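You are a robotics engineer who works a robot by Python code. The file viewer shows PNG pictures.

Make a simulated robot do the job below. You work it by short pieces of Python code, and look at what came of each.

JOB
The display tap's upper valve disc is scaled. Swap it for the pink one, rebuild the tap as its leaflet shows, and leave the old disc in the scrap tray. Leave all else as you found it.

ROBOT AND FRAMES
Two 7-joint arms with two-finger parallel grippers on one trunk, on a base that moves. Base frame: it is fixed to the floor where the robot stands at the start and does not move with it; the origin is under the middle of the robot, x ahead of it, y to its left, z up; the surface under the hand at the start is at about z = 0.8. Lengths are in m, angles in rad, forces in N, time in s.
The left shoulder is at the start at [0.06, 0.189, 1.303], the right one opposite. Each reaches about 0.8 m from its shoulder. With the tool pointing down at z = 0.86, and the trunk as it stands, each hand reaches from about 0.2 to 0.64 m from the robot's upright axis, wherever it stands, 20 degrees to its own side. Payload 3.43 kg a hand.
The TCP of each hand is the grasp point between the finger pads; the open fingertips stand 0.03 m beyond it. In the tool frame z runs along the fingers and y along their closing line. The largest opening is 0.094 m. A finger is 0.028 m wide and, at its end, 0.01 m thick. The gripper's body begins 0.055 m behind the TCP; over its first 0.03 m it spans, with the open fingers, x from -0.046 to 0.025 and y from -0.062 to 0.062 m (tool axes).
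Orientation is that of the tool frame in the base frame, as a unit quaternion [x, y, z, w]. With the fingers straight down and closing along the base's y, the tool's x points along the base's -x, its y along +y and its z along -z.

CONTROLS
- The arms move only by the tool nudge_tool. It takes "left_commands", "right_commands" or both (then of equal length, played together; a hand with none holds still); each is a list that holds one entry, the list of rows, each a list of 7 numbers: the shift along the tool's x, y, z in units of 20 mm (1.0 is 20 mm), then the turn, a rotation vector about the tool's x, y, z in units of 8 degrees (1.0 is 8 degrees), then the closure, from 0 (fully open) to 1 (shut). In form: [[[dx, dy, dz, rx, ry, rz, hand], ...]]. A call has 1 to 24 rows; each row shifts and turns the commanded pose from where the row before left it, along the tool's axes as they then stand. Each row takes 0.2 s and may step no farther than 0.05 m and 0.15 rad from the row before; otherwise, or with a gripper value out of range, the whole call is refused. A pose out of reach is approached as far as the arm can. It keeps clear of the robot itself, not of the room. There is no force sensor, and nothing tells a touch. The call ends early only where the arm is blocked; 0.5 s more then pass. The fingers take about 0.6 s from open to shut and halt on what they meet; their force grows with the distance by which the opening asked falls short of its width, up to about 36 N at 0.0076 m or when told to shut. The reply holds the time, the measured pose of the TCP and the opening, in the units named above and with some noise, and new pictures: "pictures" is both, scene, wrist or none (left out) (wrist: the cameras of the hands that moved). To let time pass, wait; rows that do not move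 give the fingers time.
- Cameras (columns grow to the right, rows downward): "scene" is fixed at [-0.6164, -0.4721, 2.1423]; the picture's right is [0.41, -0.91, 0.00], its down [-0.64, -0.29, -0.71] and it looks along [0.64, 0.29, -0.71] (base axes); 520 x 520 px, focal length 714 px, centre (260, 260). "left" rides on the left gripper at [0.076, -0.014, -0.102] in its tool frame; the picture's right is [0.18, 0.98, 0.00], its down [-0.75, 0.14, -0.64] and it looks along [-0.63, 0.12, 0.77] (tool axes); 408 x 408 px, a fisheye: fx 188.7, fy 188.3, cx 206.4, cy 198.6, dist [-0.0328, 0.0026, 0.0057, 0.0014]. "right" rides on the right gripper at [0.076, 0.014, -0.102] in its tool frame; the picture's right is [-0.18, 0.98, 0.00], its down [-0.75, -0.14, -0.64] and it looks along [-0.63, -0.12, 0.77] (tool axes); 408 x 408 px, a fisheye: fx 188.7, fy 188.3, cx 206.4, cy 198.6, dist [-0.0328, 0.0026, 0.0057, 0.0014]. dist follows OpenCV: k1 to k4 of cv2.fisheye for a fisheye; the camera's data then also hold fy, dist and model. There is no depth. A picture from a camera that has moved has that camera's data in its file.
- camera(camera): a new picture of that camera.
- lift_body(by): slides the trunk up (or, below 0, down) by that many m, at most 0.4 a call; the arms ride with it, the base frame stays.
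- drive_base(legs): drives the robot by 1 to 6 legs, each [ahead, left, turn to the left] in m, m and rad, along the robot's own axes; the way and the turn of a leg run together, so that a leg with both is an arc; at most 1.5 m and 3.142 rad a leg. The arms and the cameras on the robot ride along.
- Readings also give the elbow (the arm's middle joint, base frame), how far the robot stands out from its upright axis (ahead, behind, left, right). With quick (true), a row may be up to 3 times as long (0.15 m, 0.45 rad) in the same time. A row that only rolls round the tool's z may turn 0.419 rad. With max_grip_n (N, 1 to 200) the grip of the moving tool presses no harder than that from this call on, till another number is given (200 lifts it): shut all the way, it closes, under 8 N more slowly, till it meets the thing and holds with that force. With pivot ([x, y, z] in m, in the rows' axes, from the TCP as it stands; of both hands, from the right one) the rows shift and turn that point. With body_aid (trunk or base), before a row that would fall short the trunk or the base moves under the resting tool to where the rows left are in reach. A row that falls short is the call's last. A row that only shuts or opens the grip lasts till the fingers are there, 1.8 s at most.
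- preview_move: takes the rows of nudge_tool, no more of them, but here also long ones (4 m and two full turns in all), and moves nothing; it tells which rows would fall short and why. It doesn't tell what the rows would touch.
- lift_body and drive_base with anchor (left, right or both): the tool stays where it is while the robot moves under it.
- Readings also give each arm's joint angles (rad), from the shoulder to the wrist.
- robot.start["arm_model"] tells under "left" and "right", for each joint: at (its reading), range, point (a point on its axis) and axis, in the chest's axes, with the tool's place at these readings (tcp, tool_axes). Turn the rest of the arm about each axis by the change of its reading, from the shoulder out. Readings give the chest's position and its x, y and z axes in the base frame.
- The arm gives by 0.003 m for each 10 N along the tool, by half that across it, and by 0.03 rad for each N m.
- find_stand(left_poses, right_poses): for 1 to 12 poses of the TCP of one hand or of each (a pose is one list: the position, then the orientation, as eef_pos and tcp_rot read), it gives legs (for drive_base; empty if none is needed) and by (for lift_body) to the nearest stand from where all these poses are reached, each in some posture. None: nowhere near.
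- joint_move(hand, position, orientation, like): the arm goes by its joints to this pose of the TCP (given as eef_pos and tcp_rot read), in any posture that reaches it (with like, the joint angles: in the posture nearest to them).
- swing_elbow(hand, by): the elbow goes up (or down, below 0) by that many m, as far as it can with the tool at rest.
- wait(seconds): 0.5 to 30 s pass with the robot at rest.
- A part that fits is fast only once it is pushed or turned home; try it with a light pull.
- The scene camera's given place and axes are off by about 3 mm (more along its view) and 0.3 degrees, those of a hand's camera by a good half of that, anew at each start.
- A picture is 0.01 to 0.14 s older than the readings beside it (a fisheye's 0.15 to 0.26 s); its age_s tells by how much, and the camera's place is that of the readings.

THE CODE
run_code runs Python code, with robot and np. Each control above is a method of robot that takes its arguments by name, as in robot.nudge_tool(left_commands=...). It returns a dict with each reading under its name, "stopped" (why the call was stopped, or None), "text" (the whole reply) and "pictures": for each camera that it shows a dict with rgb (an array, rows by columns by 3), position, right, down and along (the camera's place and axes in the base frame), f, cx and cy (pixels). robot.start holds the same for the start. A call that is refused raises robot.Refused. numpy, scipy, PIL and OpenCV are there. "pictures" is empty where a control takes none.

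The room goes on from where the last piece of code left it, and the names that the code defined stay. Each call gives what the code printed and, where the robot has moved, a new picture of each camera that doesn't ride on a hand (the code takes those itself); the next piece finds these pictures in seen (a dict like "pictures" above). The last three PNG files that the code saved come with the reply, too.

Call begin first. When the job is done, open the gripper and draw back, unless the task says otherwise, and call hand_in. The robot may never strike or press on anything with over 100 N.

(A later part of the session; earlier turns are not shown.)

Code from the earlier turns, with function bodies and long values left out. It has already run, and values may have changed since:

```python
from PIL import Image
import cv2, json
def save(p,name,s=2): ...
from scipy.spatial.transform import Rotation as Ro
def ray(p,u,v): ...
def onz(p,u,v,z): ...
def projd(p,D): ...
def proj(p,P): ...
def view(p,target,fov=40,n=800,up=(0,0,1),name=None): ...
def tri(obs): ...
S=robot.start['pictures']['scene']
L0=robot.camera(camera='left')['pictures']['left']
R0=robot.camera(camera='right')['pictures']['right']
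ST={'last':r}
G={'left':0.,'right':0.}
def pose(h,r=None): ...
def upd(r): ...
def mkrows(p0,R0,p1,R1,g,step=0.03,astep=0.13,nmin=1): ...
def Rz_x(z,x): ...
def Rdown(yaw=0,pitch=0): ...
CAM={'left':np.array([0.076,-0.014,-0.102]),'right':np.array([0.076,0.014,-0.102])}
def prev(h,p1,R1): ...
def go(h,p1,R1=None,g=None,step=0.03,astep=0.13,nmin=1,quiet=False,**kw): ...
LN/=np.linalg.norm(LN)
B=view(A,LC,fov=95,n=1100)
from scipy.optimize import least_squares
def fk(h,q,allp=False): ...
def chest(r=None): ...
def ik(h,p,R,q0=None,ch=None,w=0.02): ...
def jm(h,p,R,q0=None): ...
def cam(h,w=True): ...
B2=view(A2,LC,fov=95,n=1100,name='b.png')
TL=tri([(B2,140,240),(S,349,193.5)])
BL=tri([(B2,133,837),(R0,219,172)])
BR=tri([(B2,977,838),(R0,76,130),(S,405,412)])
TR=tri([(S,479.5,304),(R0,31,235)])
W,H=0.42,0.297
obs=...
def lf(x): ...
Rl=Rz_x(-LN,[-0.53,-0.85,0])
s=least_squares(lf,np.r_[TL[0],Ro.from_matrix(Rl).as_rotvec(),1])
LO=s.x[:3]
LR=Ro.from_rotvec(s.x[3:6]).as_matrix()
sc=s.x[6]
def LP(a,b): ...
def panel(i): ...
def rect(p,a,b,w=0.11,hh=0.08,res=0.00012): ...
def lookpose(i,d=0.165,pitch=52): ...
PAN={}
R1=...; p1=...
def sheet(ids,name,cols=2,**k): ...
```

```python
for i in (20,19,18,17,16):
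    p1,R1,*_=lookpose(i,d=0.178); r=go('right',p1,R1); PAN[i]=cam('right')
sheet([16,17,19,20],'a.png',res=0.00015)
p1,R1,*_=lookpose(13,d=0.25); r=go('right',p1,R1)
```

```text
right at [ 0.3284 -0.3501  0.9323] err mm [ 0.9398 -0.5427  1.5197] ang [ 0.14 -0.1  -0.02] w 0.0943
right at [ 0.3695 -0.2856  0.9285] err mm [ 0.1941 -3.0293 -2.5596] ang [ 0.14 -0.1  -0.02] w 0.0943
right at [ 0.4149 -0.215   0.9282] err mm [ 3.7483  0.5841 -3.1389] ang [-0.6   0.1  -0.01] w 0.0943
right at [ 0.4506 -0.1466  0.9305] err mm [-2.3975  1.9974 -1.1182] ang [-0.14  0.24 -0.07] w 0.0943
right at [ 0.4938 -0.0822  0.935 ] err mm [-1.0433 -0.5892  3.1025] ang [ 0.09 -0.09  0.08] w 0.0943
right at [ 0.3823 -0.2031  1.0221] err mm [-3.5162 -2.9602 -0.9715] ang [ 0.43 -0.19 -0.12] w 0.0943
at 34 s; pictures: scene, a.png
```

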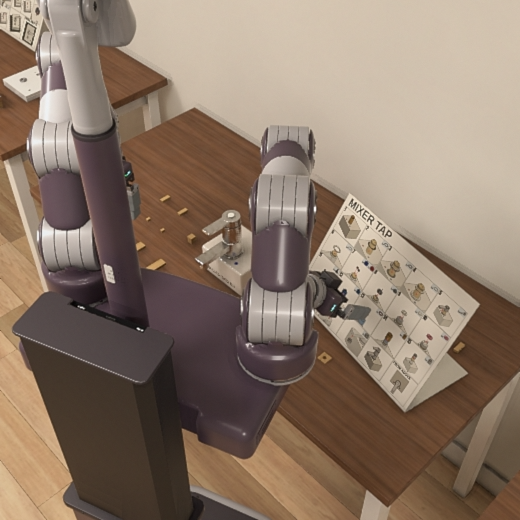

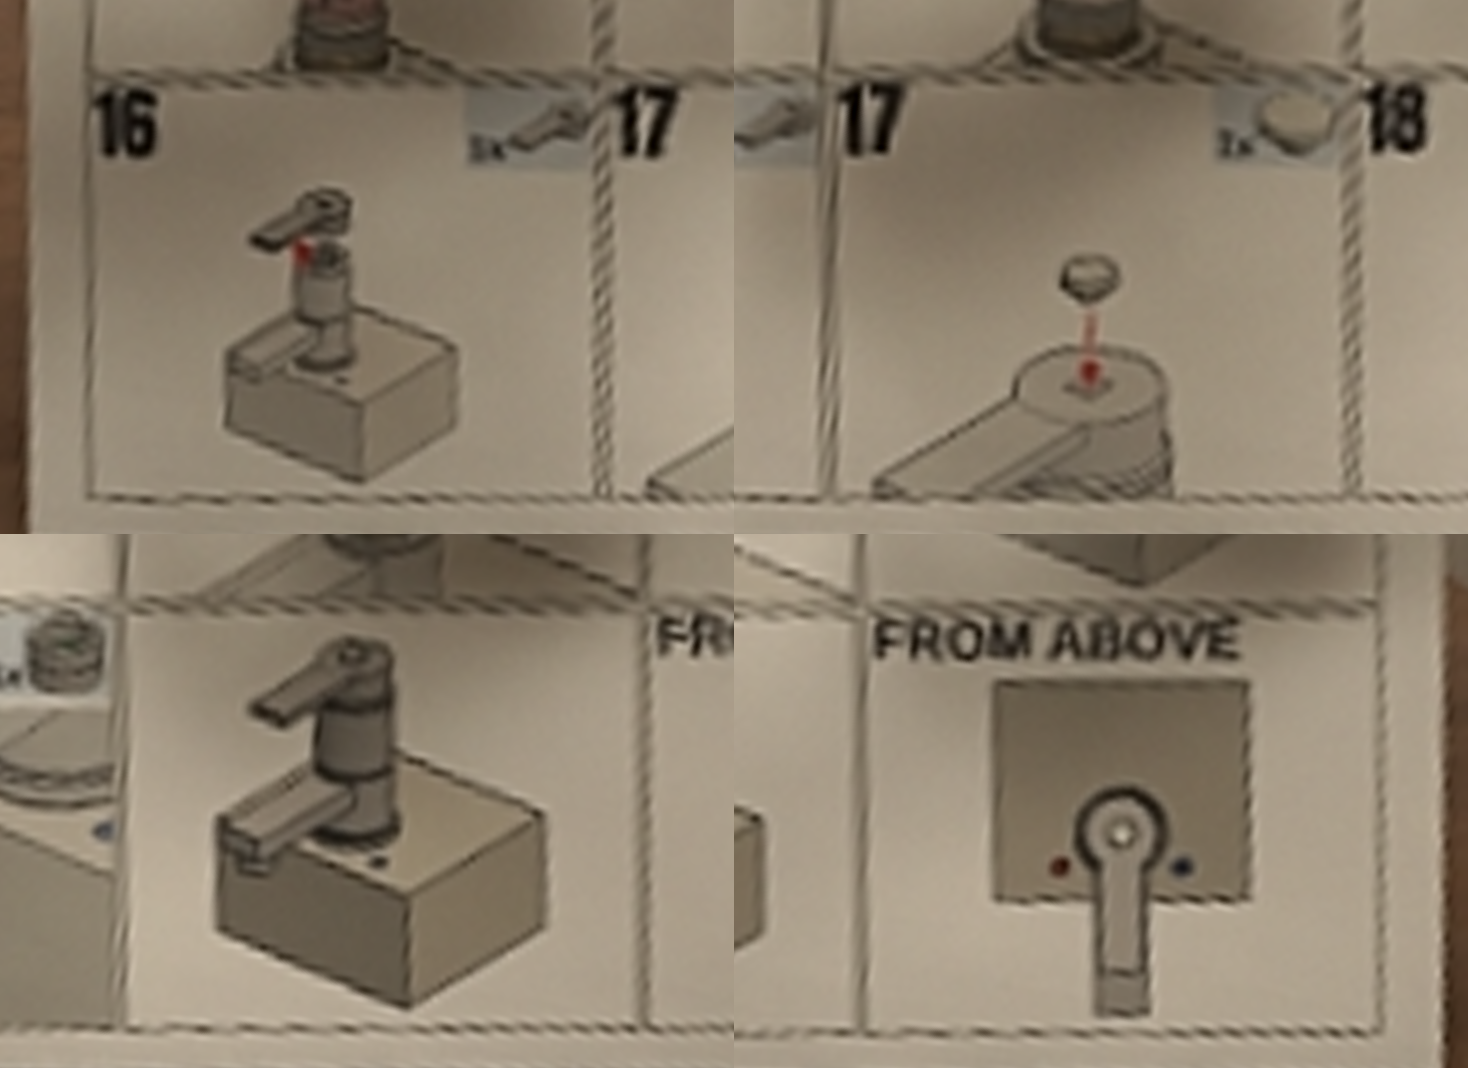

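```python
print(tri([(S,231,214.5),(L0,74,209)]))
jm('right',np.array([0.36,-0.05,1.12]),Rdown(0,15))
r=go('right',[0.48,0.06,1.12],Rdown(0,15))
A=cam('right'); save(A,'a.png'); T1=A; view(A,[0.58,0.13,0.85],fov=90,n=1000,name='b.png'); print(pose('right'))
```

```text
(array([0.5342, 0.1285, 0.9997]), array([0.0005, 0.0005]))
right jm [ 0.3603 -0.0503  1.1202] err [ 0.3 -0.3  0.2] [-0.03  0.07  0.23] [-0.51, 0.136, 0.59, 2.051, -0.757, 0.183, 1.241] None
right at [0.4792 0.0611 1.1226] err mm [-0.8  1.1  2.6] ang [-0.13  0.18  0.1 ] w 0.0943
(array([0.4794, 0.0615, 1.1226]), array([[-0.9662, -0.0017,  0.2577],
       [-0.0022,  1.    , -0.0017],
       [-0.2577, -0.0022, -0.9662]]))
at 38 s; pictures: scene, a.png, b.png
```

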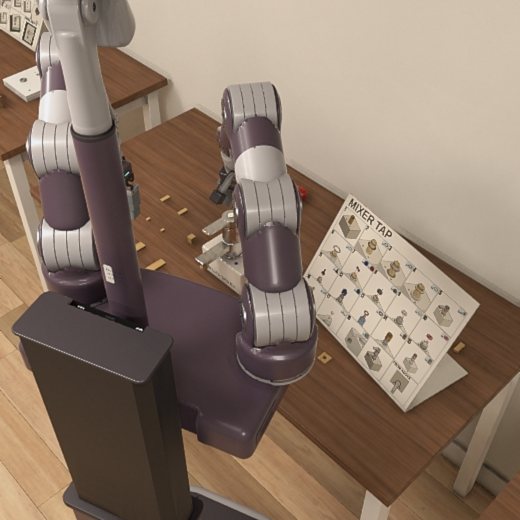

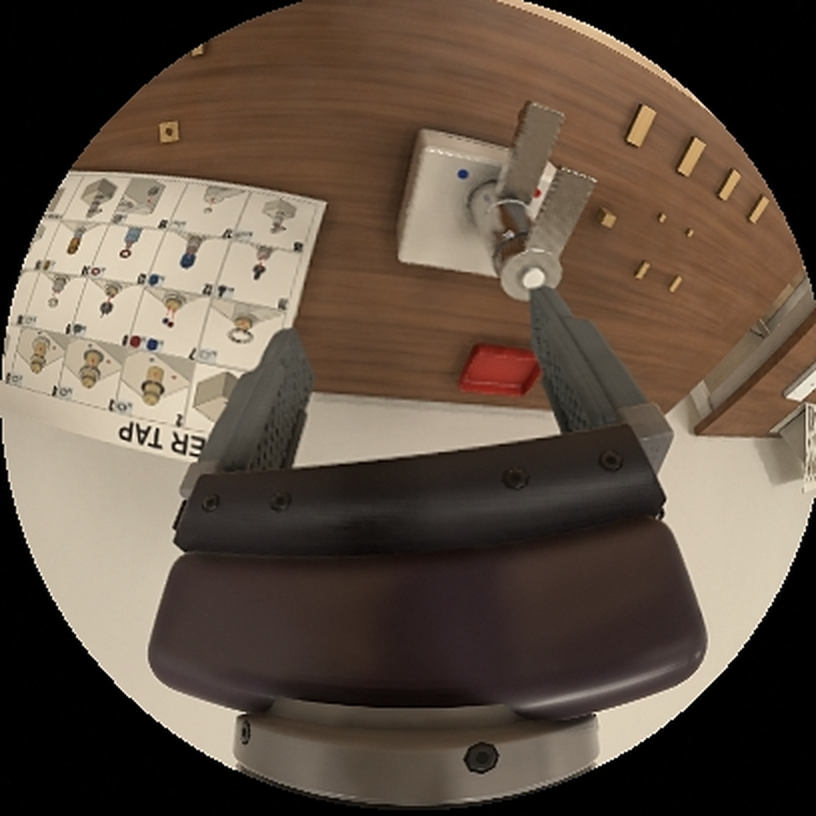

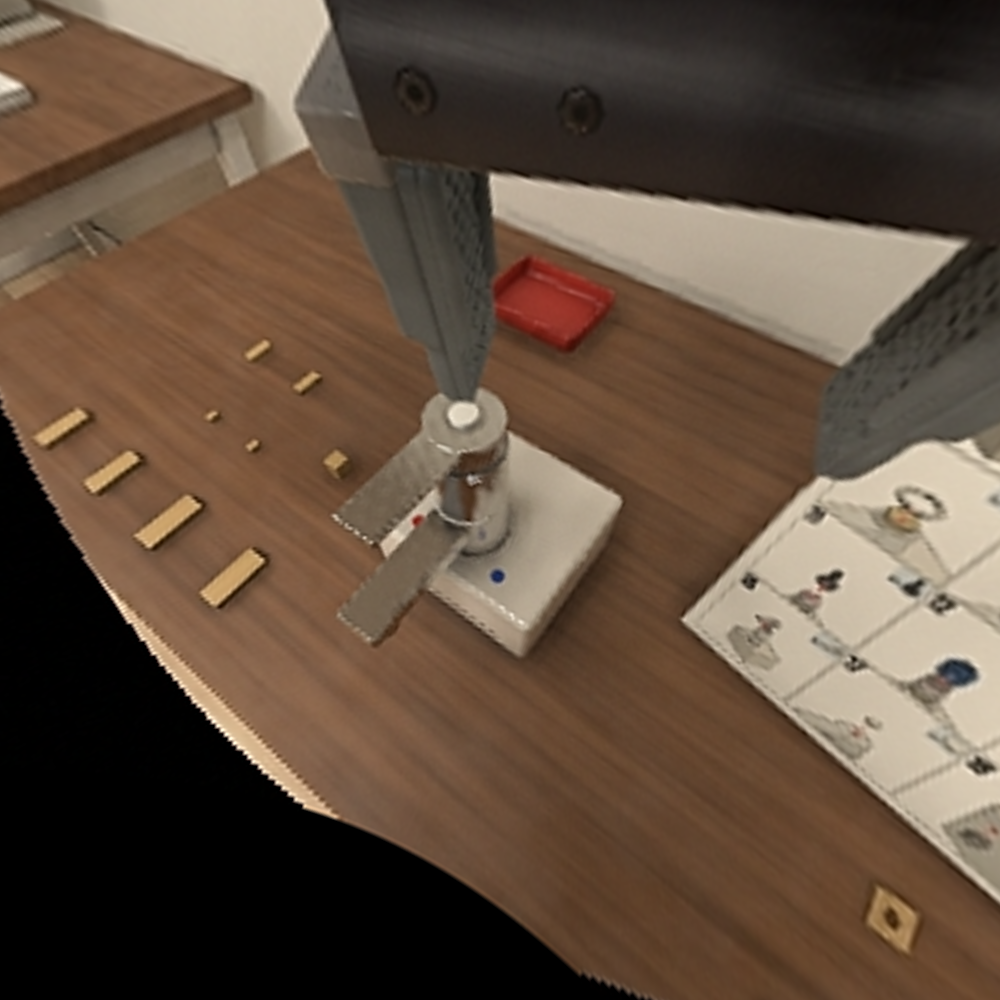

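```python
r=go('right',[0.66,-0.0,1.22],Rdown(-15,25))
T2=cam('right'); save(T2,'a.png')
def topmap(p,x0,x1,y0,y1,z,res=0.001,grid=0.1,name=None):
    xs=np.arange(x1,x0,-res); ys=np.arange(y1,y0,-res); Y,X=np.meshgrid(ys,xs)
    m=proj(p,np.stack([X,Y,np.full_like(X,z)],-1)).astype(np.float32)
    im=cv2.remap(p['rgb'],m[...,0],m[...,1],cv2.INTER_CUBIC).copy()
    if grid:
        for gx in np.arange(np.ceil(x0/grid)*grid,x1,grid):
            v=int(round((x1-gx)/res)); im[v:v+1,::4]=(0,255,255); cv2.putText(im,'%.3g'%round(gx,4),(2,v-2),0,0.45,(0,255,255),1)
        for gy in np.arange(np.ceil(y0/grid)*grid,y1,grid):
            u=int(round((y1-gy)/res)); im[::4,u:u+1]=(0,255,255); cv2.putText(im,'%.3g'%round(gy,4),(u+2,12),0,0.45,(0,255,255),1)
    if name: Image.fromarray(im).save(name)
    return im
topmap(T2,0,1.3,-0.8,0.9,0.772,res=0.0013,name='b.png');
topmap(S,0,1.3,-0.8,0.9,0.772,res=0.0013,name='c.png');
```

```text
right at [ 0.6616 -0.0018  1.2171] err mm [ 1.6 -1.8 -2.9] ang [ 0.12 -0.06  0.08] w 0.0943
at 41 s; pictures: scene, a.png, b.png, c.png
```

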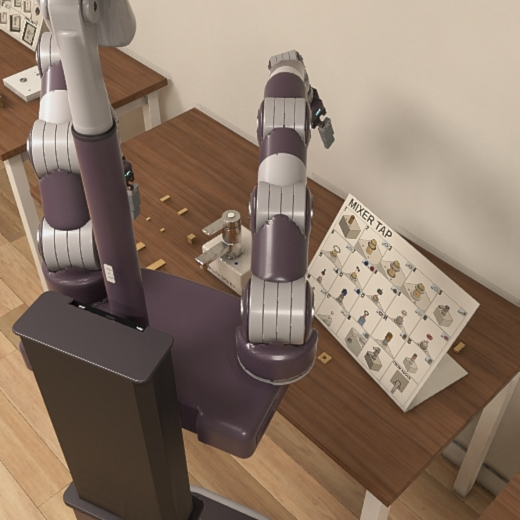

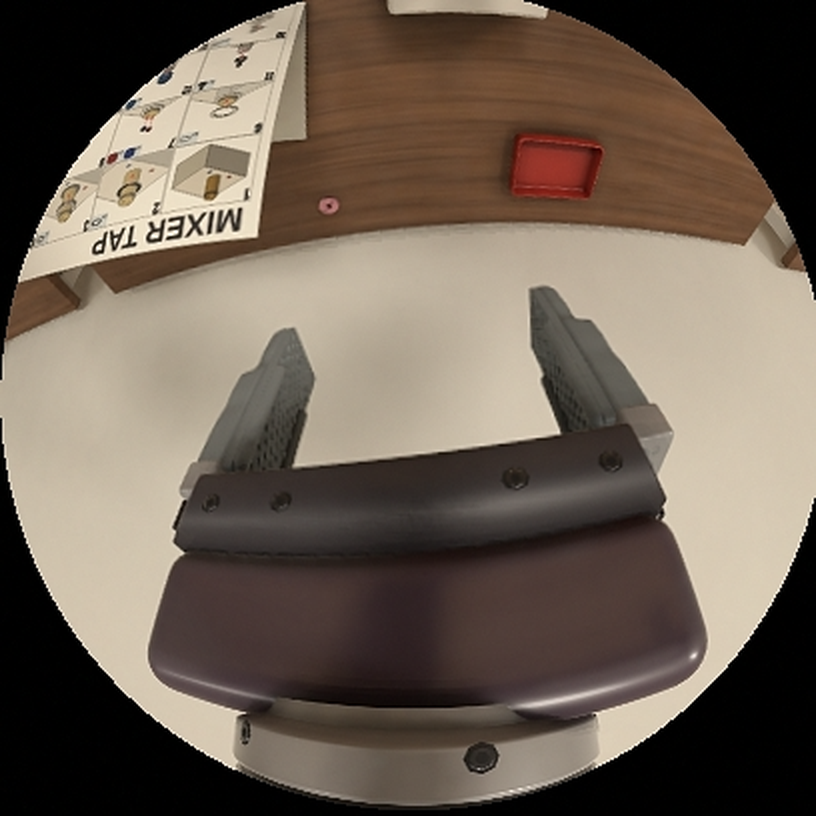

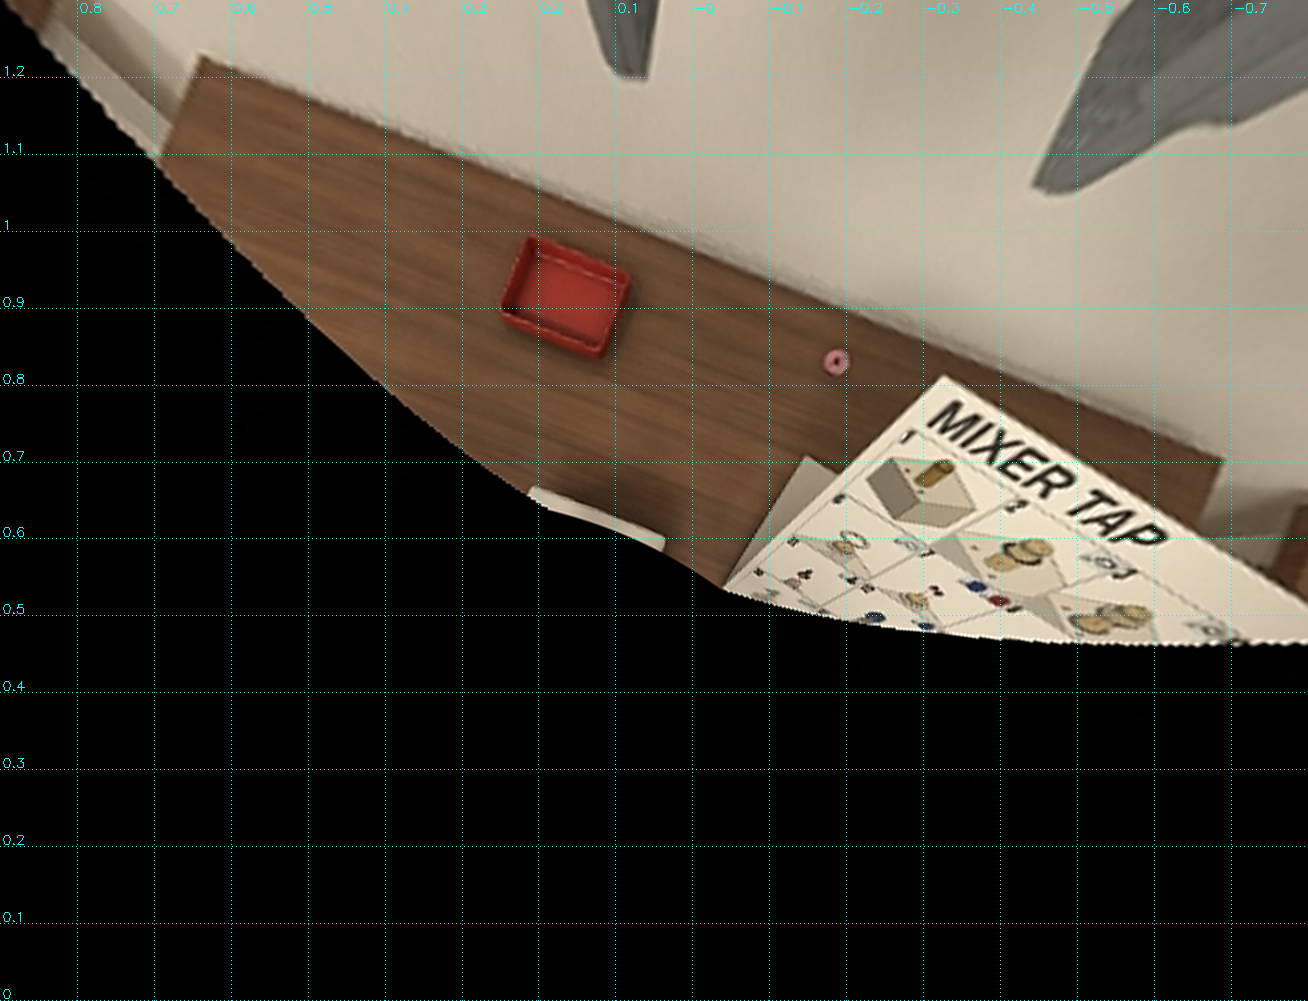

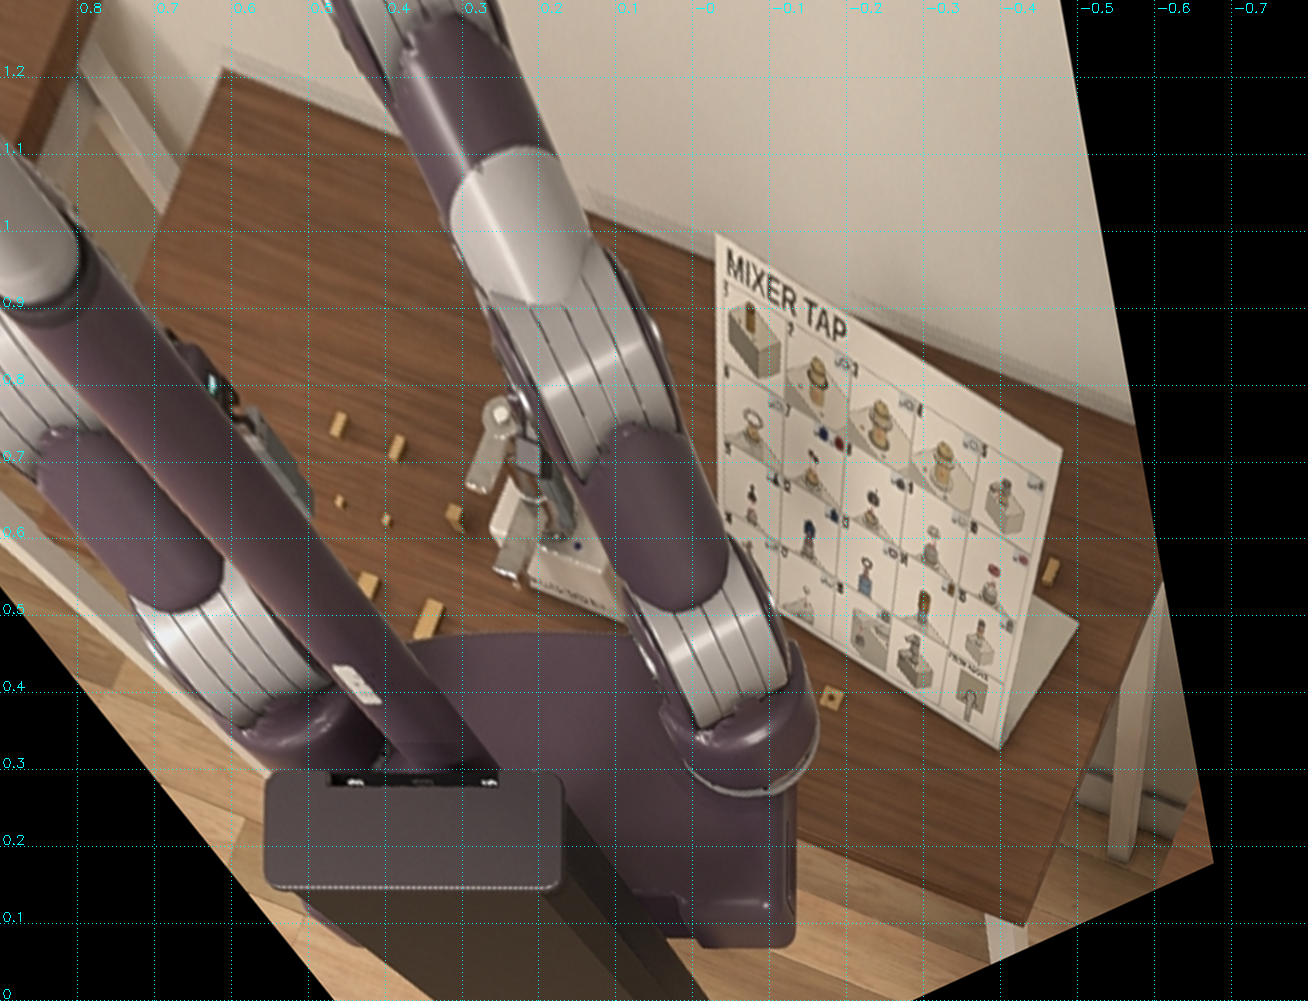

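```python
def cam(h,w=True):
    if w: upd(robot.wait(seconds=0.5))
    p=robot.camera(camera=h)['pictures'][h]; p=dict(p); p['tcp'],p['R']=pose(h); p['h']=h; p['q']=ST['last'][h+'_joint angles']; p['w']=ST['last'][h+'_gripper_width']
    return p
def camrel(p):
    Rc=np.stack([p['right'],p['down'],p['along']],1); return p['R'].T@(p['position']-p['tcp']),(p['R'].T@Rc).T.ravel()
p=cam('right'); print(camrel(p))
r=go('right',[0.50,0.0,1.16],Rdown(-21,0))
for i in range(3):
    p=cam('right'); print(p['tcp'],p['position'],camrel(p)[0])
def raw(h,rows,**kw):
    r=upd(robot.nudge_tool(**{h+'_commands':[rows]},pictures='none',**kw)); 
    if r['stopped']: print('STOPPED',r['stopped'])
    return r
print('zero rows')
for i in range(3):
    raw('right',[[0,0,0,0,0,0,0]]); p=cam('right',False); print(p['tcp'],p['position'],camrel(p)[0],ST['last']['time_s'])
print('0.5 mm steps in tool y')
for i in range(6):
    raw('right',[[0,0.025,0,0,0,0,0]]); p=cam('right',False); print(p['tcp'],p['position'],camrel(p)[0],ST['last']['time_s'])
print('0.5 mm steps in tool x')
for i in range(6):
    raw('right',[[0.025,0,0,0,0,0,0]]); p=cam('right',False); print(p['tcp'],p['position'],camrel(p)[0],ST['last']['time_s'])
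p=cam('left'); print(camrel(p))
```

```text
(array([ 0.0752,  0.0142, -0.1025]), array([-0.1864,  0.9825,  0.0015, -0.7522, -0.1417, -0.6435, -0.6321,
       -0.1211,  0.7654]))
right at [ 0.4991 -0.001   1.1625] err mm [-0.9 -1.   2.5] ang [-0.04 -0.23 -0.56] w 0.0943
[ 0.4995 -0.0009  1.1624] [0.4341 0.04   1.2651] [ 0.0758  0.0139 -0.1028]
[ 0.4996 -0.0008  1.1623] [0.4343 0.0401 1.265 ] [ 0.0757  0.014  -0.1028]
[ 0.4996 -0.0008  1.1623] [0.4343 0.0401 1.2651] [ 0.0757  0.014  -0.1029]
zero rows
[ 0.4996 -0.0008  1.1623] [0.4342 0.0401 1.2651] [ 0.0758  0.0139 -0.1029] 45.1
[ 0.4996 -0.0008  1.1623] [0.4342 0.0401 1.2651] [ 0.0758  0.0139 -0.1029] 45.4
[ 0.4996 -0.0008  1.1623] [0.4342 0.0401 1.2651] [ 0.0758  0.0139 -0.1029] 45.7
0.5 mm steps in tool y
[0.4998 0.0001 1.1618] [0.4334 0.0417 1.2652] [ 0.077   0.0142 -0.1035] 46.4
[0.5003 0.0018 1.1616] [0.4337 0.0423 1.2662] [ 0.0768  0.0131 -0.1047] 46.7
[0.4993 0.0021 1.1626] [0.4348 0.0442 1.2647] [ 0.0754  0.0154 -0.1022] 47.3
[0.5011 0.0026 1.1619] [0.4349 0.0446 1.2656] [ 0.0769  0.0147 -0.1038] 47.8
[0.4996 0.0026 1.1626] [0.4342 0.045  1.2648] [ 0.0763  0.0153 -0.1023] 48.2
[0.5009 0.004  1.1615] [0.4337 0.0455 1.2649] [ 0.0777  0.0138 -0.1035] 48.6
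0.5 mm steps in tool x
[0.4997 0.0038 1.1594] [0.4342 0.0457 1.2636] [ 0.0762  0.0148 -0.1043] 49.1
[0.4989 0.0037 1.16  ] [0.4341 0.0461 1.2628] [ 0.0758  0.0156 -0.1029] 49.6
[0.4987 0.0032 1.1611] [0.4337 0.0447 1.2642] [ 0.0756  0.0147 -0.1032] 50.2
[0.4987 0.0032 1.1611] [0.4337 0.0447 1.2643] [ 0.0756  0.0147 -0.1033] 50.5
[0.4982 0.0048 1.1611] [0.4331 0.0456 1.2637] [ 0.0755  0.014  -0.1027] 51.0
[0.4971 0.0047 1.1594] [0.4327 0.0453 1.263 ] [ 0.075   0.0142 -0.1035] 51.5
(array([ 0.0765, -0.0148, -0.1023]), array([ 0.1868,  0.9824, -0.0001, -0.7557,  0.1436, -0.6389, -0.6277,
        0.1194,  0.7693]))
at 52 s; pictures: scene
```

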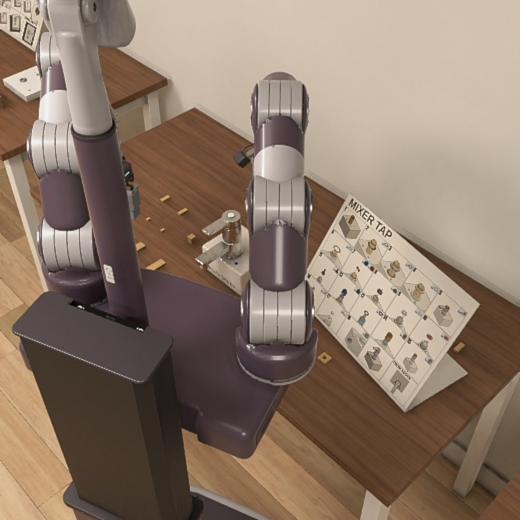

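```python
CMD={}
def jm(h,p,R,q0=None):
    p=np.array(p,float); q,e=ik(h,p,R,q0)
    r=upd(robot.joint_move(hand=h,position=[float(x) for x in p],orientation=[float(x) for x in Ro.from_matrix(R).as_quat()],like=[float(x) for x in q]))
    CMD[h]=(p.copy(),R.copy())
    P,RR=pose(h); print(h,'jm',P,'err',((P-p)*1000).round(1),np.degrees(Ro.from_matrix(RR@R.T).as_rotvec()).round(2),r[h+'_joint angles'],r['stopped'])
    return r
def go(h,p1=None,R1=None,g=None,step=0.03,astep=0.13,nmin=1,quiet=False,**kw):
    p0,R0=CMD[h]; p1=p0.copy() if p1 is None else np.array(p1,float)
    if R1 is None: R1=R0
    if g is not None: G[h]=g
    rows=mkrows(p0,R0,p1,R1,G[h],step,astep,nmin)
    CMD[h]=(p1,R1.copy())
    for i in range(0,len(rows),24):
        r=upd(robot.nudge_tool(**{h+'_commands':[rows[i:i+24]]},pictures='none',**kw))
        if r['stopped']: print('STOPPED',r['stopped']); CMD[h]=pose(h); break
    p,R=pose(h)
    if not quiet: print(h,'at',p,'err',((p-p1)*1000).round(1),'ang',np.degrees(Ro.from_matrix(R@R1.T).as_rotvec()).round(2),'w',r[h+'_gripper_width'])
    return r
def cam(h,w=True):
    if w: upd(robot.wait(seconds=0.5))
    p=robot.camera(camera=h)['pictures'][h]; p=dict(p); p['tcp'],p['R']=pose(h); p['h']=h; p['q']=ST['last'][h+'_joint angles']; p['w']=ST['last'][h+'_gripper_width']; p['cmd']=CMD.get(h)
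    return p
TAP=np.array([0.534,0.128,0.93])
CAL=[]
jm('right',[0.47,0.02,1.14],Rdown(-21,0))
CAL.append(cam('right'))
go('right',[0.52,0.11,1.09],Rdown(-21,0)); CAL.append(cam('right'))
view(CAL[-1],TAP,fov=50,name='a.png')
go('right',[0.44,0.02,1.08],Rdown(20,25));
go('right',[0.45,0.03,0.97],Rdown(30,35)); CAL.append(cam('right'))
view(CAL[-1],TAP,fov=70,n=1000,name='b.png'); print(ST['last']['right_joint angles'])
```

```text
right jm [0.4713 0.0205 1.1405] err [1.3 0.5 0.5] [0.   0.   0.02] [-0.471, 0.672, 0.173, 1.503, 0.0, 0.791, 0.838] None
right at [0.5183 0.1099 1.086 ] err [-1.7 -0.1 -4. ] ang [-0.18 -0.32 -0.09] w 0.0943
right at [0.4401 0.0205 1.0762] err [ 0.1  0.5 -3.8] ang [ 0.09 -0.32  0.06] w 0.0943
right at [0.4485 0.0301 0.9835] err [-1.5  0.1 13.5] ang [-1.23  1.02 -2.02] w 0.0943
[-0.527, 0.197, 1.653, 0.808, -2.869, 0.106, 2.899]
at 60 s; pictures: scene, a.png, b.png
```

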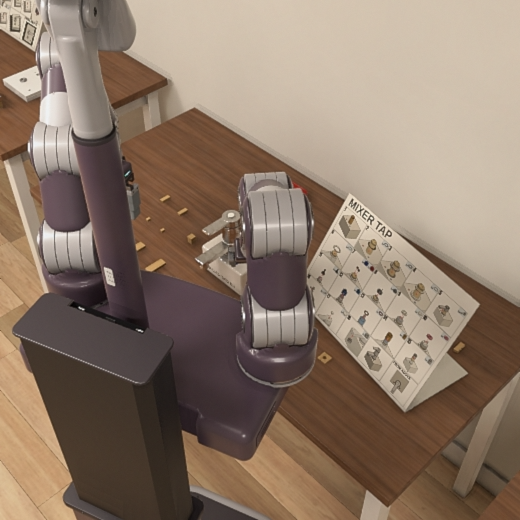

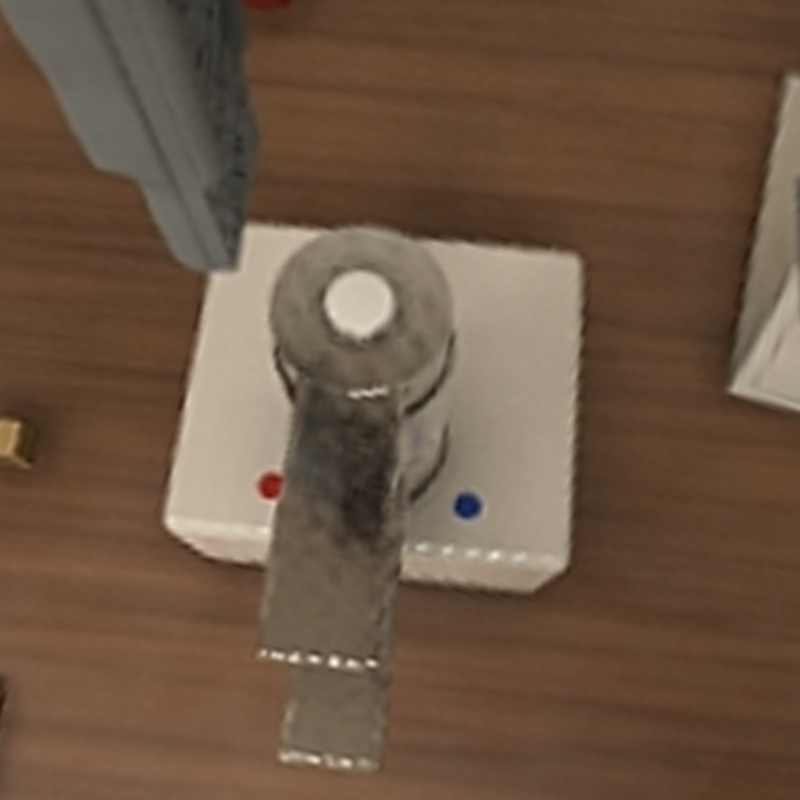

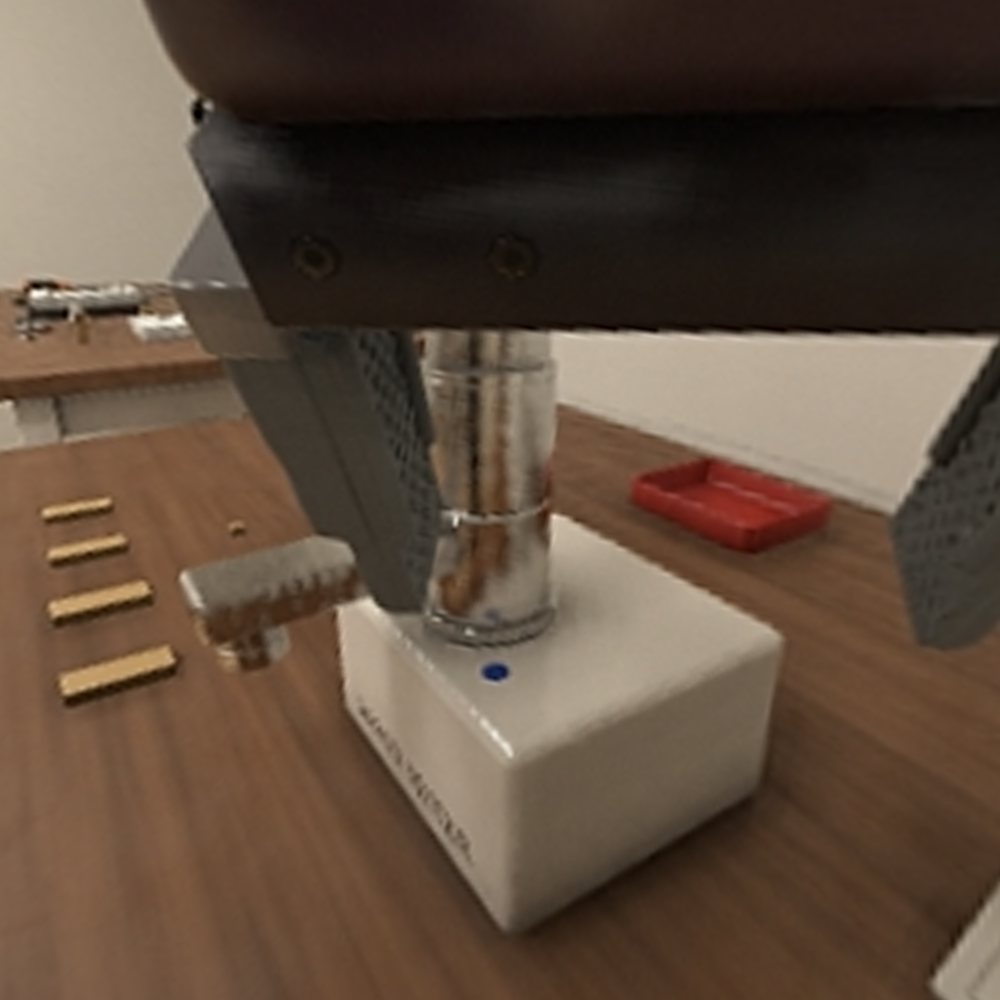

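```python
print(ST['last']['text'])
CMD['right']=pose('right')
go('right',[0.42,0.0,1.10],Rdown(10,15)); print(ST['last']['right_joint angles'],ST['last']['chest position'])
go('right',[0.42,0.0,1.14],Rdown(0,0)); print(ST['last']['right_joint angles'],ST['last']['chest position'])
jm('right',[0.47,0.02,1.12],Rdown(-21,0)); print(ST['last']['chest position'])
for p in ([0.47,0.02,1.08],[0.52,0.11,1.08],[0.52,0.11,1.12],[0.52,0.11,1.08],[0.47,0.02,1.08],[0.47,0.02,1.12]):
    go('right',p); CAL.append(cam('right')); print('   ',((CAL[-1]['tcp']-p)*1000).round(1),((CAL[-1]['position']-p-CMD['right'][1]@CAM['right'])*1000).round(1),ST['last']['right_joint angles'],ST['last']['chest position'])
```

```text
time_s: 60.3
left_eef_pos: [0.374, 0.3476, 1.1023]
left_tcp_rot: [0.001, 1.0, -0.001, 0.0]
left_gripper_width: 0.0941
left_joint angles: [0.468, 0.387, 0.408, 1.878, 0.002, 0.468, -0.468]
left_elbow: [0.2391, 0.2762, 1.5367]
right_eef_pos: [0.4485, 0.0301, 0.9836]
right_tcp_rot: [-0.233, 0.929, 0.065, 0.281]
right_gripper_width: 0.0943
right_joint angles: [-0.527, 0.197, 1.653, 0.808, -2.869, 0.106, 2.899]
right_elbow: [0.2126, -0.0992, 1.3801]
trunk travel left (down, up): [-0.873, 0.117]
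robot x, y, heading: [-0.0022, 0.0005, 0.008]
stands out: [0.499, 0.23, 0.41, 0.277]
chest position: [0.0016, 0.0014, 1.3012]
chest axes: [[1.0, 0.0, -0.0014], [0.0, 1.0, -0.001], [0.0014, 0.001, 1.0]]
right at [0.4255 0.0043 1.0824] err [  5.5   4.3 -17.6] ang [ 0.98 -3.2   3.18] w 0.0943
[-0.531, 0.775, -0.164, 2.213, -1.51, 0.089, 1.798] [0.0016, 0.0015, 1.3012]
right at [0.4216 0.0027 1.1226] err [  1.6   2.7 -17.4] ang [ 0.8  -2.98  3.21] w 0.0943
[-0.49, 0.749, -0.258, 2.044, -0.021, 0.552, 0.45] [0.0019, 0.0013, 1.2893]
right jm [0.4686 0.0201 1.1203] err [-1.4  0.1  0.3] [-0.25 -0.07  0.02] [-0.473, 0.908, -0.29, 1.758, -0.003, 0.766, 0.843] None
[0.0019, 0.0013, 1.2896]
right at [0.4695 0.0197 1.0812] err [-0.5 -0.3  1.2] ang [-0.15 -0.2   0.15] w 0.0943
    [-0.4 -0.2  1.3] [0.9 1.  2. ] [-0.471, 0.983, -0.248, 1.749, -0.003, 0.654, 0.838] [0.0033, 0.0017, 1.2975]
right at [0.5165 0.1063 1.0785] err [-3.5 -3.7 -1.5] ang [-0.15 -0.2   0.15] w 0.0943
    [-3.5 -3.8 -1.4] [-3.  -4.7 -0.6] [-0.571, 1.251, -0.309, 1.243, -0.003, 0.955, 0.937] [0.0029, 0.0031, 1.2982]
right at [0.5173 0.1041 1.0836] err [ -2.7  -5.9 -36.4] ang [-0.15 -0.2   0.15] w 0.0943
    [ -2.6  -5.8 -36.7] [ -2.4  -4.9 -35.3] [-0.571, 1.241, -0.311, 1.248, -0.003, 0.96, 0.937] [0.0029, 0.003, 1.2982]
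right at [0.5161 0.1053 1.0444] err [ -3.9  -4.7 -35.6] ang [-0.15 -0.2   0.15] w 0.0943
    [ -3.9  -5.2 -35.9] [ -5.   -4.1 -35.2] [-0.572, 1.302, -0.279, 1.222, -0.003, 0.895, 0.939] [0.003, 0.0031, 1.2982]
right at [0.465  0.0148 1.043 ] err [ -5.   -5.2 -37. ] ang [-0.06 -0.34  0.15] w 0.0943
    [ -5.1  -5.2 -36.9] [ -5.6  -4.3 -36.7] [-0.466, 1.012, -0.155, 1.724, -0.005, 0.559, 0.834] [0.0023, 0.0016, 1.2958]
right at [0.4646 0.0125 1.0833] err [ -5.4  -7.5 -36.7] ang [-0.15 -0.2   0.15] w 0.0943
    [ -5.5  -7.4 -36.9] [ -3.6  -7.7 -34.9] [-0.463, 0.923, -0.175, 1.752, -0.003, 0.639, 0.829] [0.0022, 0.0017, 1.2958]
at 77 s; pictures: scene
```

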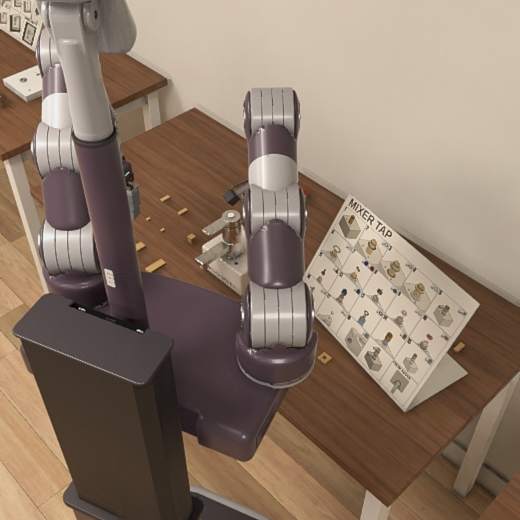

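```python
class Bad(Exception): pass
def go(h,p1=None,R1=None,g=None,step=0.03,astep=0.13,nmin=1,quiet=False,tol=0.006,**kw):
    p0,R0=CMD[h]; p1=p0.copy() if p1 is None else np.array(p1,float)
    if R1 is None: R1=R0
    if g is not None: G[h]=g
    rows=mkrows(p0,R0,p1,R1,G[h],step,astep,nmin)
    pr=robot.preview_move(**{h+'_commands':[mkrows(p0,R0,p1,R1,G[h],0.05,0.15) if len(rows)>24 else rows][:24]})['text'] if len(mkrows(p0,R0,p1,R1,0,0.05,0.15))<=24 else 'every row is in reach'
    if 'every row is in reach' not in pr: raise Bad('preview: '+pr)
    CMD[h]=(p1,R1.copy())
    for i in range(0,len(rows),24):
        r=upd(robot.nudge_tool(**{h+'_commands':[rows[i:i+24]]},pictures='none',**kw))
        extra=[l for l in r['text'].split('\n') if not any(l.startswith(k) for k in ('time_s','left_','right_','trunk travel','robot x','stands out','chest '))]
        if extra: print('TEXT',extra)
        if r['stopped']: raise Bad('STOPPED '+str(r['stopped'])+str(pose(h)[0]))
    p,R=pose(h)
    if not quiet or np.linalg.norm(p-p1)>tol: print(h,'at',p,'err',((p-p1)*1000).round(1),'ang',np.degrees(Ro.from_matrix(R@R1.T).as_rotvec()).round(2),'w',r[h+'_gripper_width'],'j6',r[h+'_joint angles'][5])
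    if np.linalg.norm(p-p1)>tol: raise Bad('off target')
    return r
r=upd(robot.lift_body(by=0.105)); print(r['text'])
print(robot.find_stand(right_poses=[[0.83,-0.187,0.805,*Ro.from_matrix(Rdown(-30,0)).as_quat()],[0.83,-0.187,0.9,*Ro.from_matrix(Rdown(-30,0)).as_quat()]])['text'])
for z in (0.1,0.2,0.3): print(onz(R0,195,62,z),onz(R0,243,45,z),onz(R0,162,45,z))
```

```text
time_s: 78.5
left_eef_pos: [0.3753, 0.3494, 1.2075]
left_tcp_rot: [0.001, 1.0, -0.001, -0.001]
left_gripper_width: 0.0941
left_joint angles: [0.468, 0.473, 0.237, 1.984, 0.002, 0.449, -0.469]
left_elbow: [0.2396, 0.2821, 1.6425]
right_eef_pos: [0.4666, 0.0132, 1.1892]
right_tcp_rot: [0.181, 0.984, -0.001, 0.002]
right_gripper_width: 0.0943
right_joint angles: [-0.461, 0.929, -0.182, 1.756, -0.003, 0.637, 0.829]
right_elbow: [0.2924, -0.0723, 1.5912]
trunk travel left (down, up): [-0.975, 0.015]
robot x, y, heading: [-0.0022, 0.0005, 0.008]
stands out: [0.519, 0.23, 0.41, 0.275]
chest position: [0.0033, 0.0009, 1.402]
chest axes: [[1.0, 0.0, -0.0022], [0.0, 1.0, -0.0013], [0.0022, 0.0013, 1.0]]
legs: [[0.225, 0.075, 0.0], [0.0, 0.0, 0.524]]
by: -0.3
[ 0.214  -0.0711  0.1   ] [0.1469 0.2111 0.1   ] [ 0.0588 -0.2282  0.1   ]
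[ 0.2194 -0.0663  0.2   ] [0.1582 0.1908 0.2   ] [ 0.0779 -0.2095  0.2   ]
[ 0.2247 -0.0615  0.3   ] [0.1695 0.1705 0.3   ] [ 0.0971 -0.1907  0.3   ]
at 78 s; pictures: scene
```

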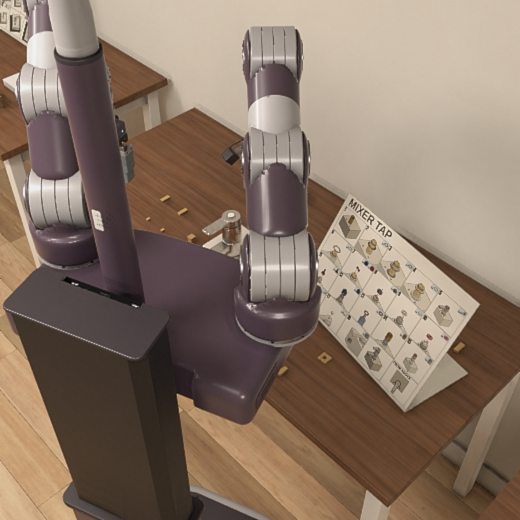

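```python
CAL=[]
def take(h):
    p=cam(h); CAL.append(p); return p
jm('right',[0.42,-0.12,1.12],Rdown(-21,0)); take('right')
for yaw in (-50,-80,-110,-65,-20,10,40,70,20,-21):
    go('right',None,Rdown(yaw,0),astep=0.14); take('right')
for p in ([0.36,-0.25,1.10],[0.33,-0.15,1.0],[0.38,-0.07,1.0],[0.42,-0.02,1.1],[0.5,0.08,1.1],[0.42,-0.12,1.12]):
    go('right',p); take('right')
```

```text
right jm [ 0.4204 -0.1186  1.1218] err [0.4 1.4 1.8] [-0.15 -0.2   0.27] [-0.187, 0.871, -0.003, 2.03, -0.005, 0.241, 0.557] None
TEXT ["right joints allow a turn about the tool's z of: [1.92, -4.014]"]
right at [ 0.4205 -0.1189  1.1205] err [0.5 1.1 0.5] ang [-0.2  -0.16 -0.05] w 0.0943 j6 0.239
TEXT ["right joints allow a turn about the tool's z of: [1.396, -4.538]"]
right at [ 0.4208 -0.1187  1.1199] err [ 0.8  1.3 -0.1] ang [-0.24 -0.1  -0.18] w 0.0943 j6 0.239
TEXT ["right joints allow a turn about the tool's z of: [0.873, -5.061]"]
right at [ 0.4207 -0.1184  1.12  ] err [0.7 1.6 0. ] ang [-0.03 -0.16  0.05] w 0.0943 j6 0.241
TEXT ["right joints allow a turn about the tool's z of: [1.745, -4.363]"]
right at [ 0.4207 -0.1213  1.1198] err [ 0.7 -1.3 -0.2] ang [-0.04  0.16  0.16] w 0.0943 j6 0.251
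TEXT ["right joints allow a turn about the tool's z of: [2.443, -3.491]"]
right at [ 0.42   -0.1188  1.1202] err [0.  1.2 0.2] ang [-0.34  0.06  0.3 ] w 0.0943 j6 0.253
TEXT ["right joints allow a turn about the tool's z of: [2.967, -2.967]"]
right at [ 0.4188 -0.1196  1.1192] err [-1.2  0.4 -0.8] ang [0.34 0.03 0.21] w 0.0943 j6 0.248
TEXT ["right joints allow a turn about the tool's z of: [3.491, -2.443]"]
right at [ 0.4186 -0.1195  1.1195] err [-1.4  0.5 -0.5] ang [0.11 0.04 0.24] w 0.0943 j6 0.25
TEXT ["right joints allow a turn about the tool's z of: [4.014, -1.92]"]
right at [ 0.4201 -0.1197  1.1198] err [ 0.1  0.3 -0.2] ang [ 0.03  0.16 -0.11] w 0.0943 j6 0.258
TEXT ["right joints allow a turn about the tool's z of: [3.142, -2.793]"]
right at [ 0.4199 -0.1194  1.1205] err [-0.1  0.6  0.5] ang [ 0.02 -0.11 -0.19] w 0.0943 j6 0.251
TEXT ["right joints allow a turn about the tool's z of: [2.443, -3.491]"]
right at [ 0.4197 -0.1199  1.1201] err [-0.3  0.1  0.1] ang [-0.11  0.02 -0.2 ] w 0.0943 j6 0.258
TEXT ["right joints allow a turn about the tool's z of: [5.585, -5.934]"]
right at [ 0.3588 -0.2515  1.0995] err [-1.2 -1.5 -0.5] ang [-0.2   0.15  0.02] w 0.0943 j6 0.03
TEXT ["right joints allow a turn about the tool's z of: [2.443, -3.491]"]
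right at [ 0.3309 -0.1523  0.9997] err [ 0.9 -2.3 -0.3] ang [-0.34  0.06 -0.09] w 0.0943 j6 -0.218
TEXT ["right joints allow a turn about the tool's z of: [5.061, -6.283]"]
right at [ 0.3799 -0.0688  1.0023] err [-0.1  1.2  2.3] ang [-0.18  0.27  0.02] w 0.0943 j6 0.016
TEXT ["right joints allow a turn about the tool's z of: [2.094, -3.84]"]
right at [ 0.4213 -0.0201  1.0998] err [ 1.3 -0.1 -0.2] ang [-0.23  0.04 -0.09] w 0.0943 j6 0.325
TEXT ["right joints allow a turn about the tool's z of: [2.094, -3.84]"]
right at [0.5001 0.0786 1.1007] err [ 0.1 -1.4  0.7] ang [-0.32  0.18 -0.09] w 0.0943 j6 0.723
TEXT ["right joints allow a turn about the tool's z of: [2.443, -3.491]"]
right at [ 0.4208 -0.1205  1.1207] err [ 0.8 -0.5  0.7] ang [-0.11  0.02  0.02] w 0.0943 j6 0.271
at 111 s; pictures: scene
```

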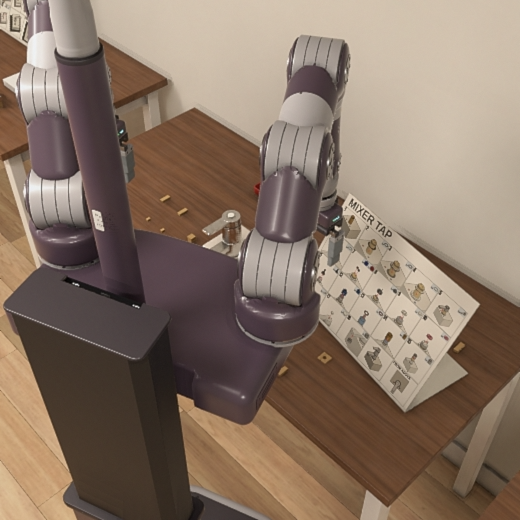

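```python
def Rd3(yaw,pitch,roll): return Rdown(yaw,pitch)@Ro.from_euler('x',roll,degrees=True).as_matrix()
for p,a in (([0.40,-0.14,1.12],(-30,-20,0)),([0.40,-0.14,1.10],(-30,0,25)),([0.40,-0.14,1.10],(-30,0,-25)),([0.38,-0.16,1.08],(-30,35,0)),([0.38,-0.16,1.10],(-30,55,0)),([0.38,-0.16,1.08],(-10,40,20)),([0.36,-0.16,1.08],(-50,30,-20))):
    q,e=ik('right',p,Rd3(*a)); 
    if e>0.01: print('skip',a,e); continue
    jm('right',p,Rd3(*a)); take('right')
jm('right',[0.42,-0.12,1.12],Rdown(-21,0)); take('right')
ims=[cv2.resize(p['rgb'][:230],(408,230)) for p in CAL]
while len(ims)%4: ims.append(ims[0]*0)
Image.fromarray(np.vstack([np.hstack(ims[i:i+4]) for i in range(0,len(ims),4)])).save('a.png')
```

```text
right jm [ 0.4011 -0.1402  1.1201] err [ 1.1 -0.2  0.1] [-0.28  0.23  0.04] [-0.035, 0.857, 0.188, 1.751, 0.29, 0.667, 0.302] None
right jm [ 0.4    -0.1407  1.1001] err [ 0.  -0.7  0.1] [ 0.2   0.28 -0.11] [-0.307, 0.925, 0.213, 1.695, -0.454, 0.693, 1.237] None
right jm [ 0.3995 -0.1402  1.1006] err [-0.5 -0.2  0.6] [ 0.21 -0.05 -0.02] [0.093, 0.876, 0.164, 2.161, -1.031, -0.468, 1.454] None
right jm [ 0.3791 -0.1596  1.0798] err [-0.9  0.4 -0.2] [0.14 0.27 0.12] [-0.379, 0.841, 0.443, 2.157, 0.653, -0.824, 0.323] None
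right jm [ 0.3805 -0.159   1.0996] err [ 0.5  1.  -0.4] [ 0.25  0.05 -0.07] [-0.572, 0.927, 0.536, 2.112, 0.895, -1.197, 0.417] None
right jm [ 0.3806 -0.1596  1.0811] err [0.6 0.4 1.1] [-0.33  0.05 -0.15] [-0.525, 0.937, 0.41, 2.107, 0.972, -0.916, -0.021] None
right jm [ 0.3587 -0.1605  1.0804] err [-1.3 -0.5  0.4] [-0.01  0.   -0.09] [-0.302, 0.759, 0.675, 2.133, 0.367, -1.004, 0.792] None
right jm [ 0.4199 -0.1196  1.1201] err [-0.1  0.4  0.1] [0.02 0.11 0.27] [-0.187, 0.738, 0.269, 1.866, 0.003, 0.267, 0.546] None
at 128 s; pictures: scene, a.png
```

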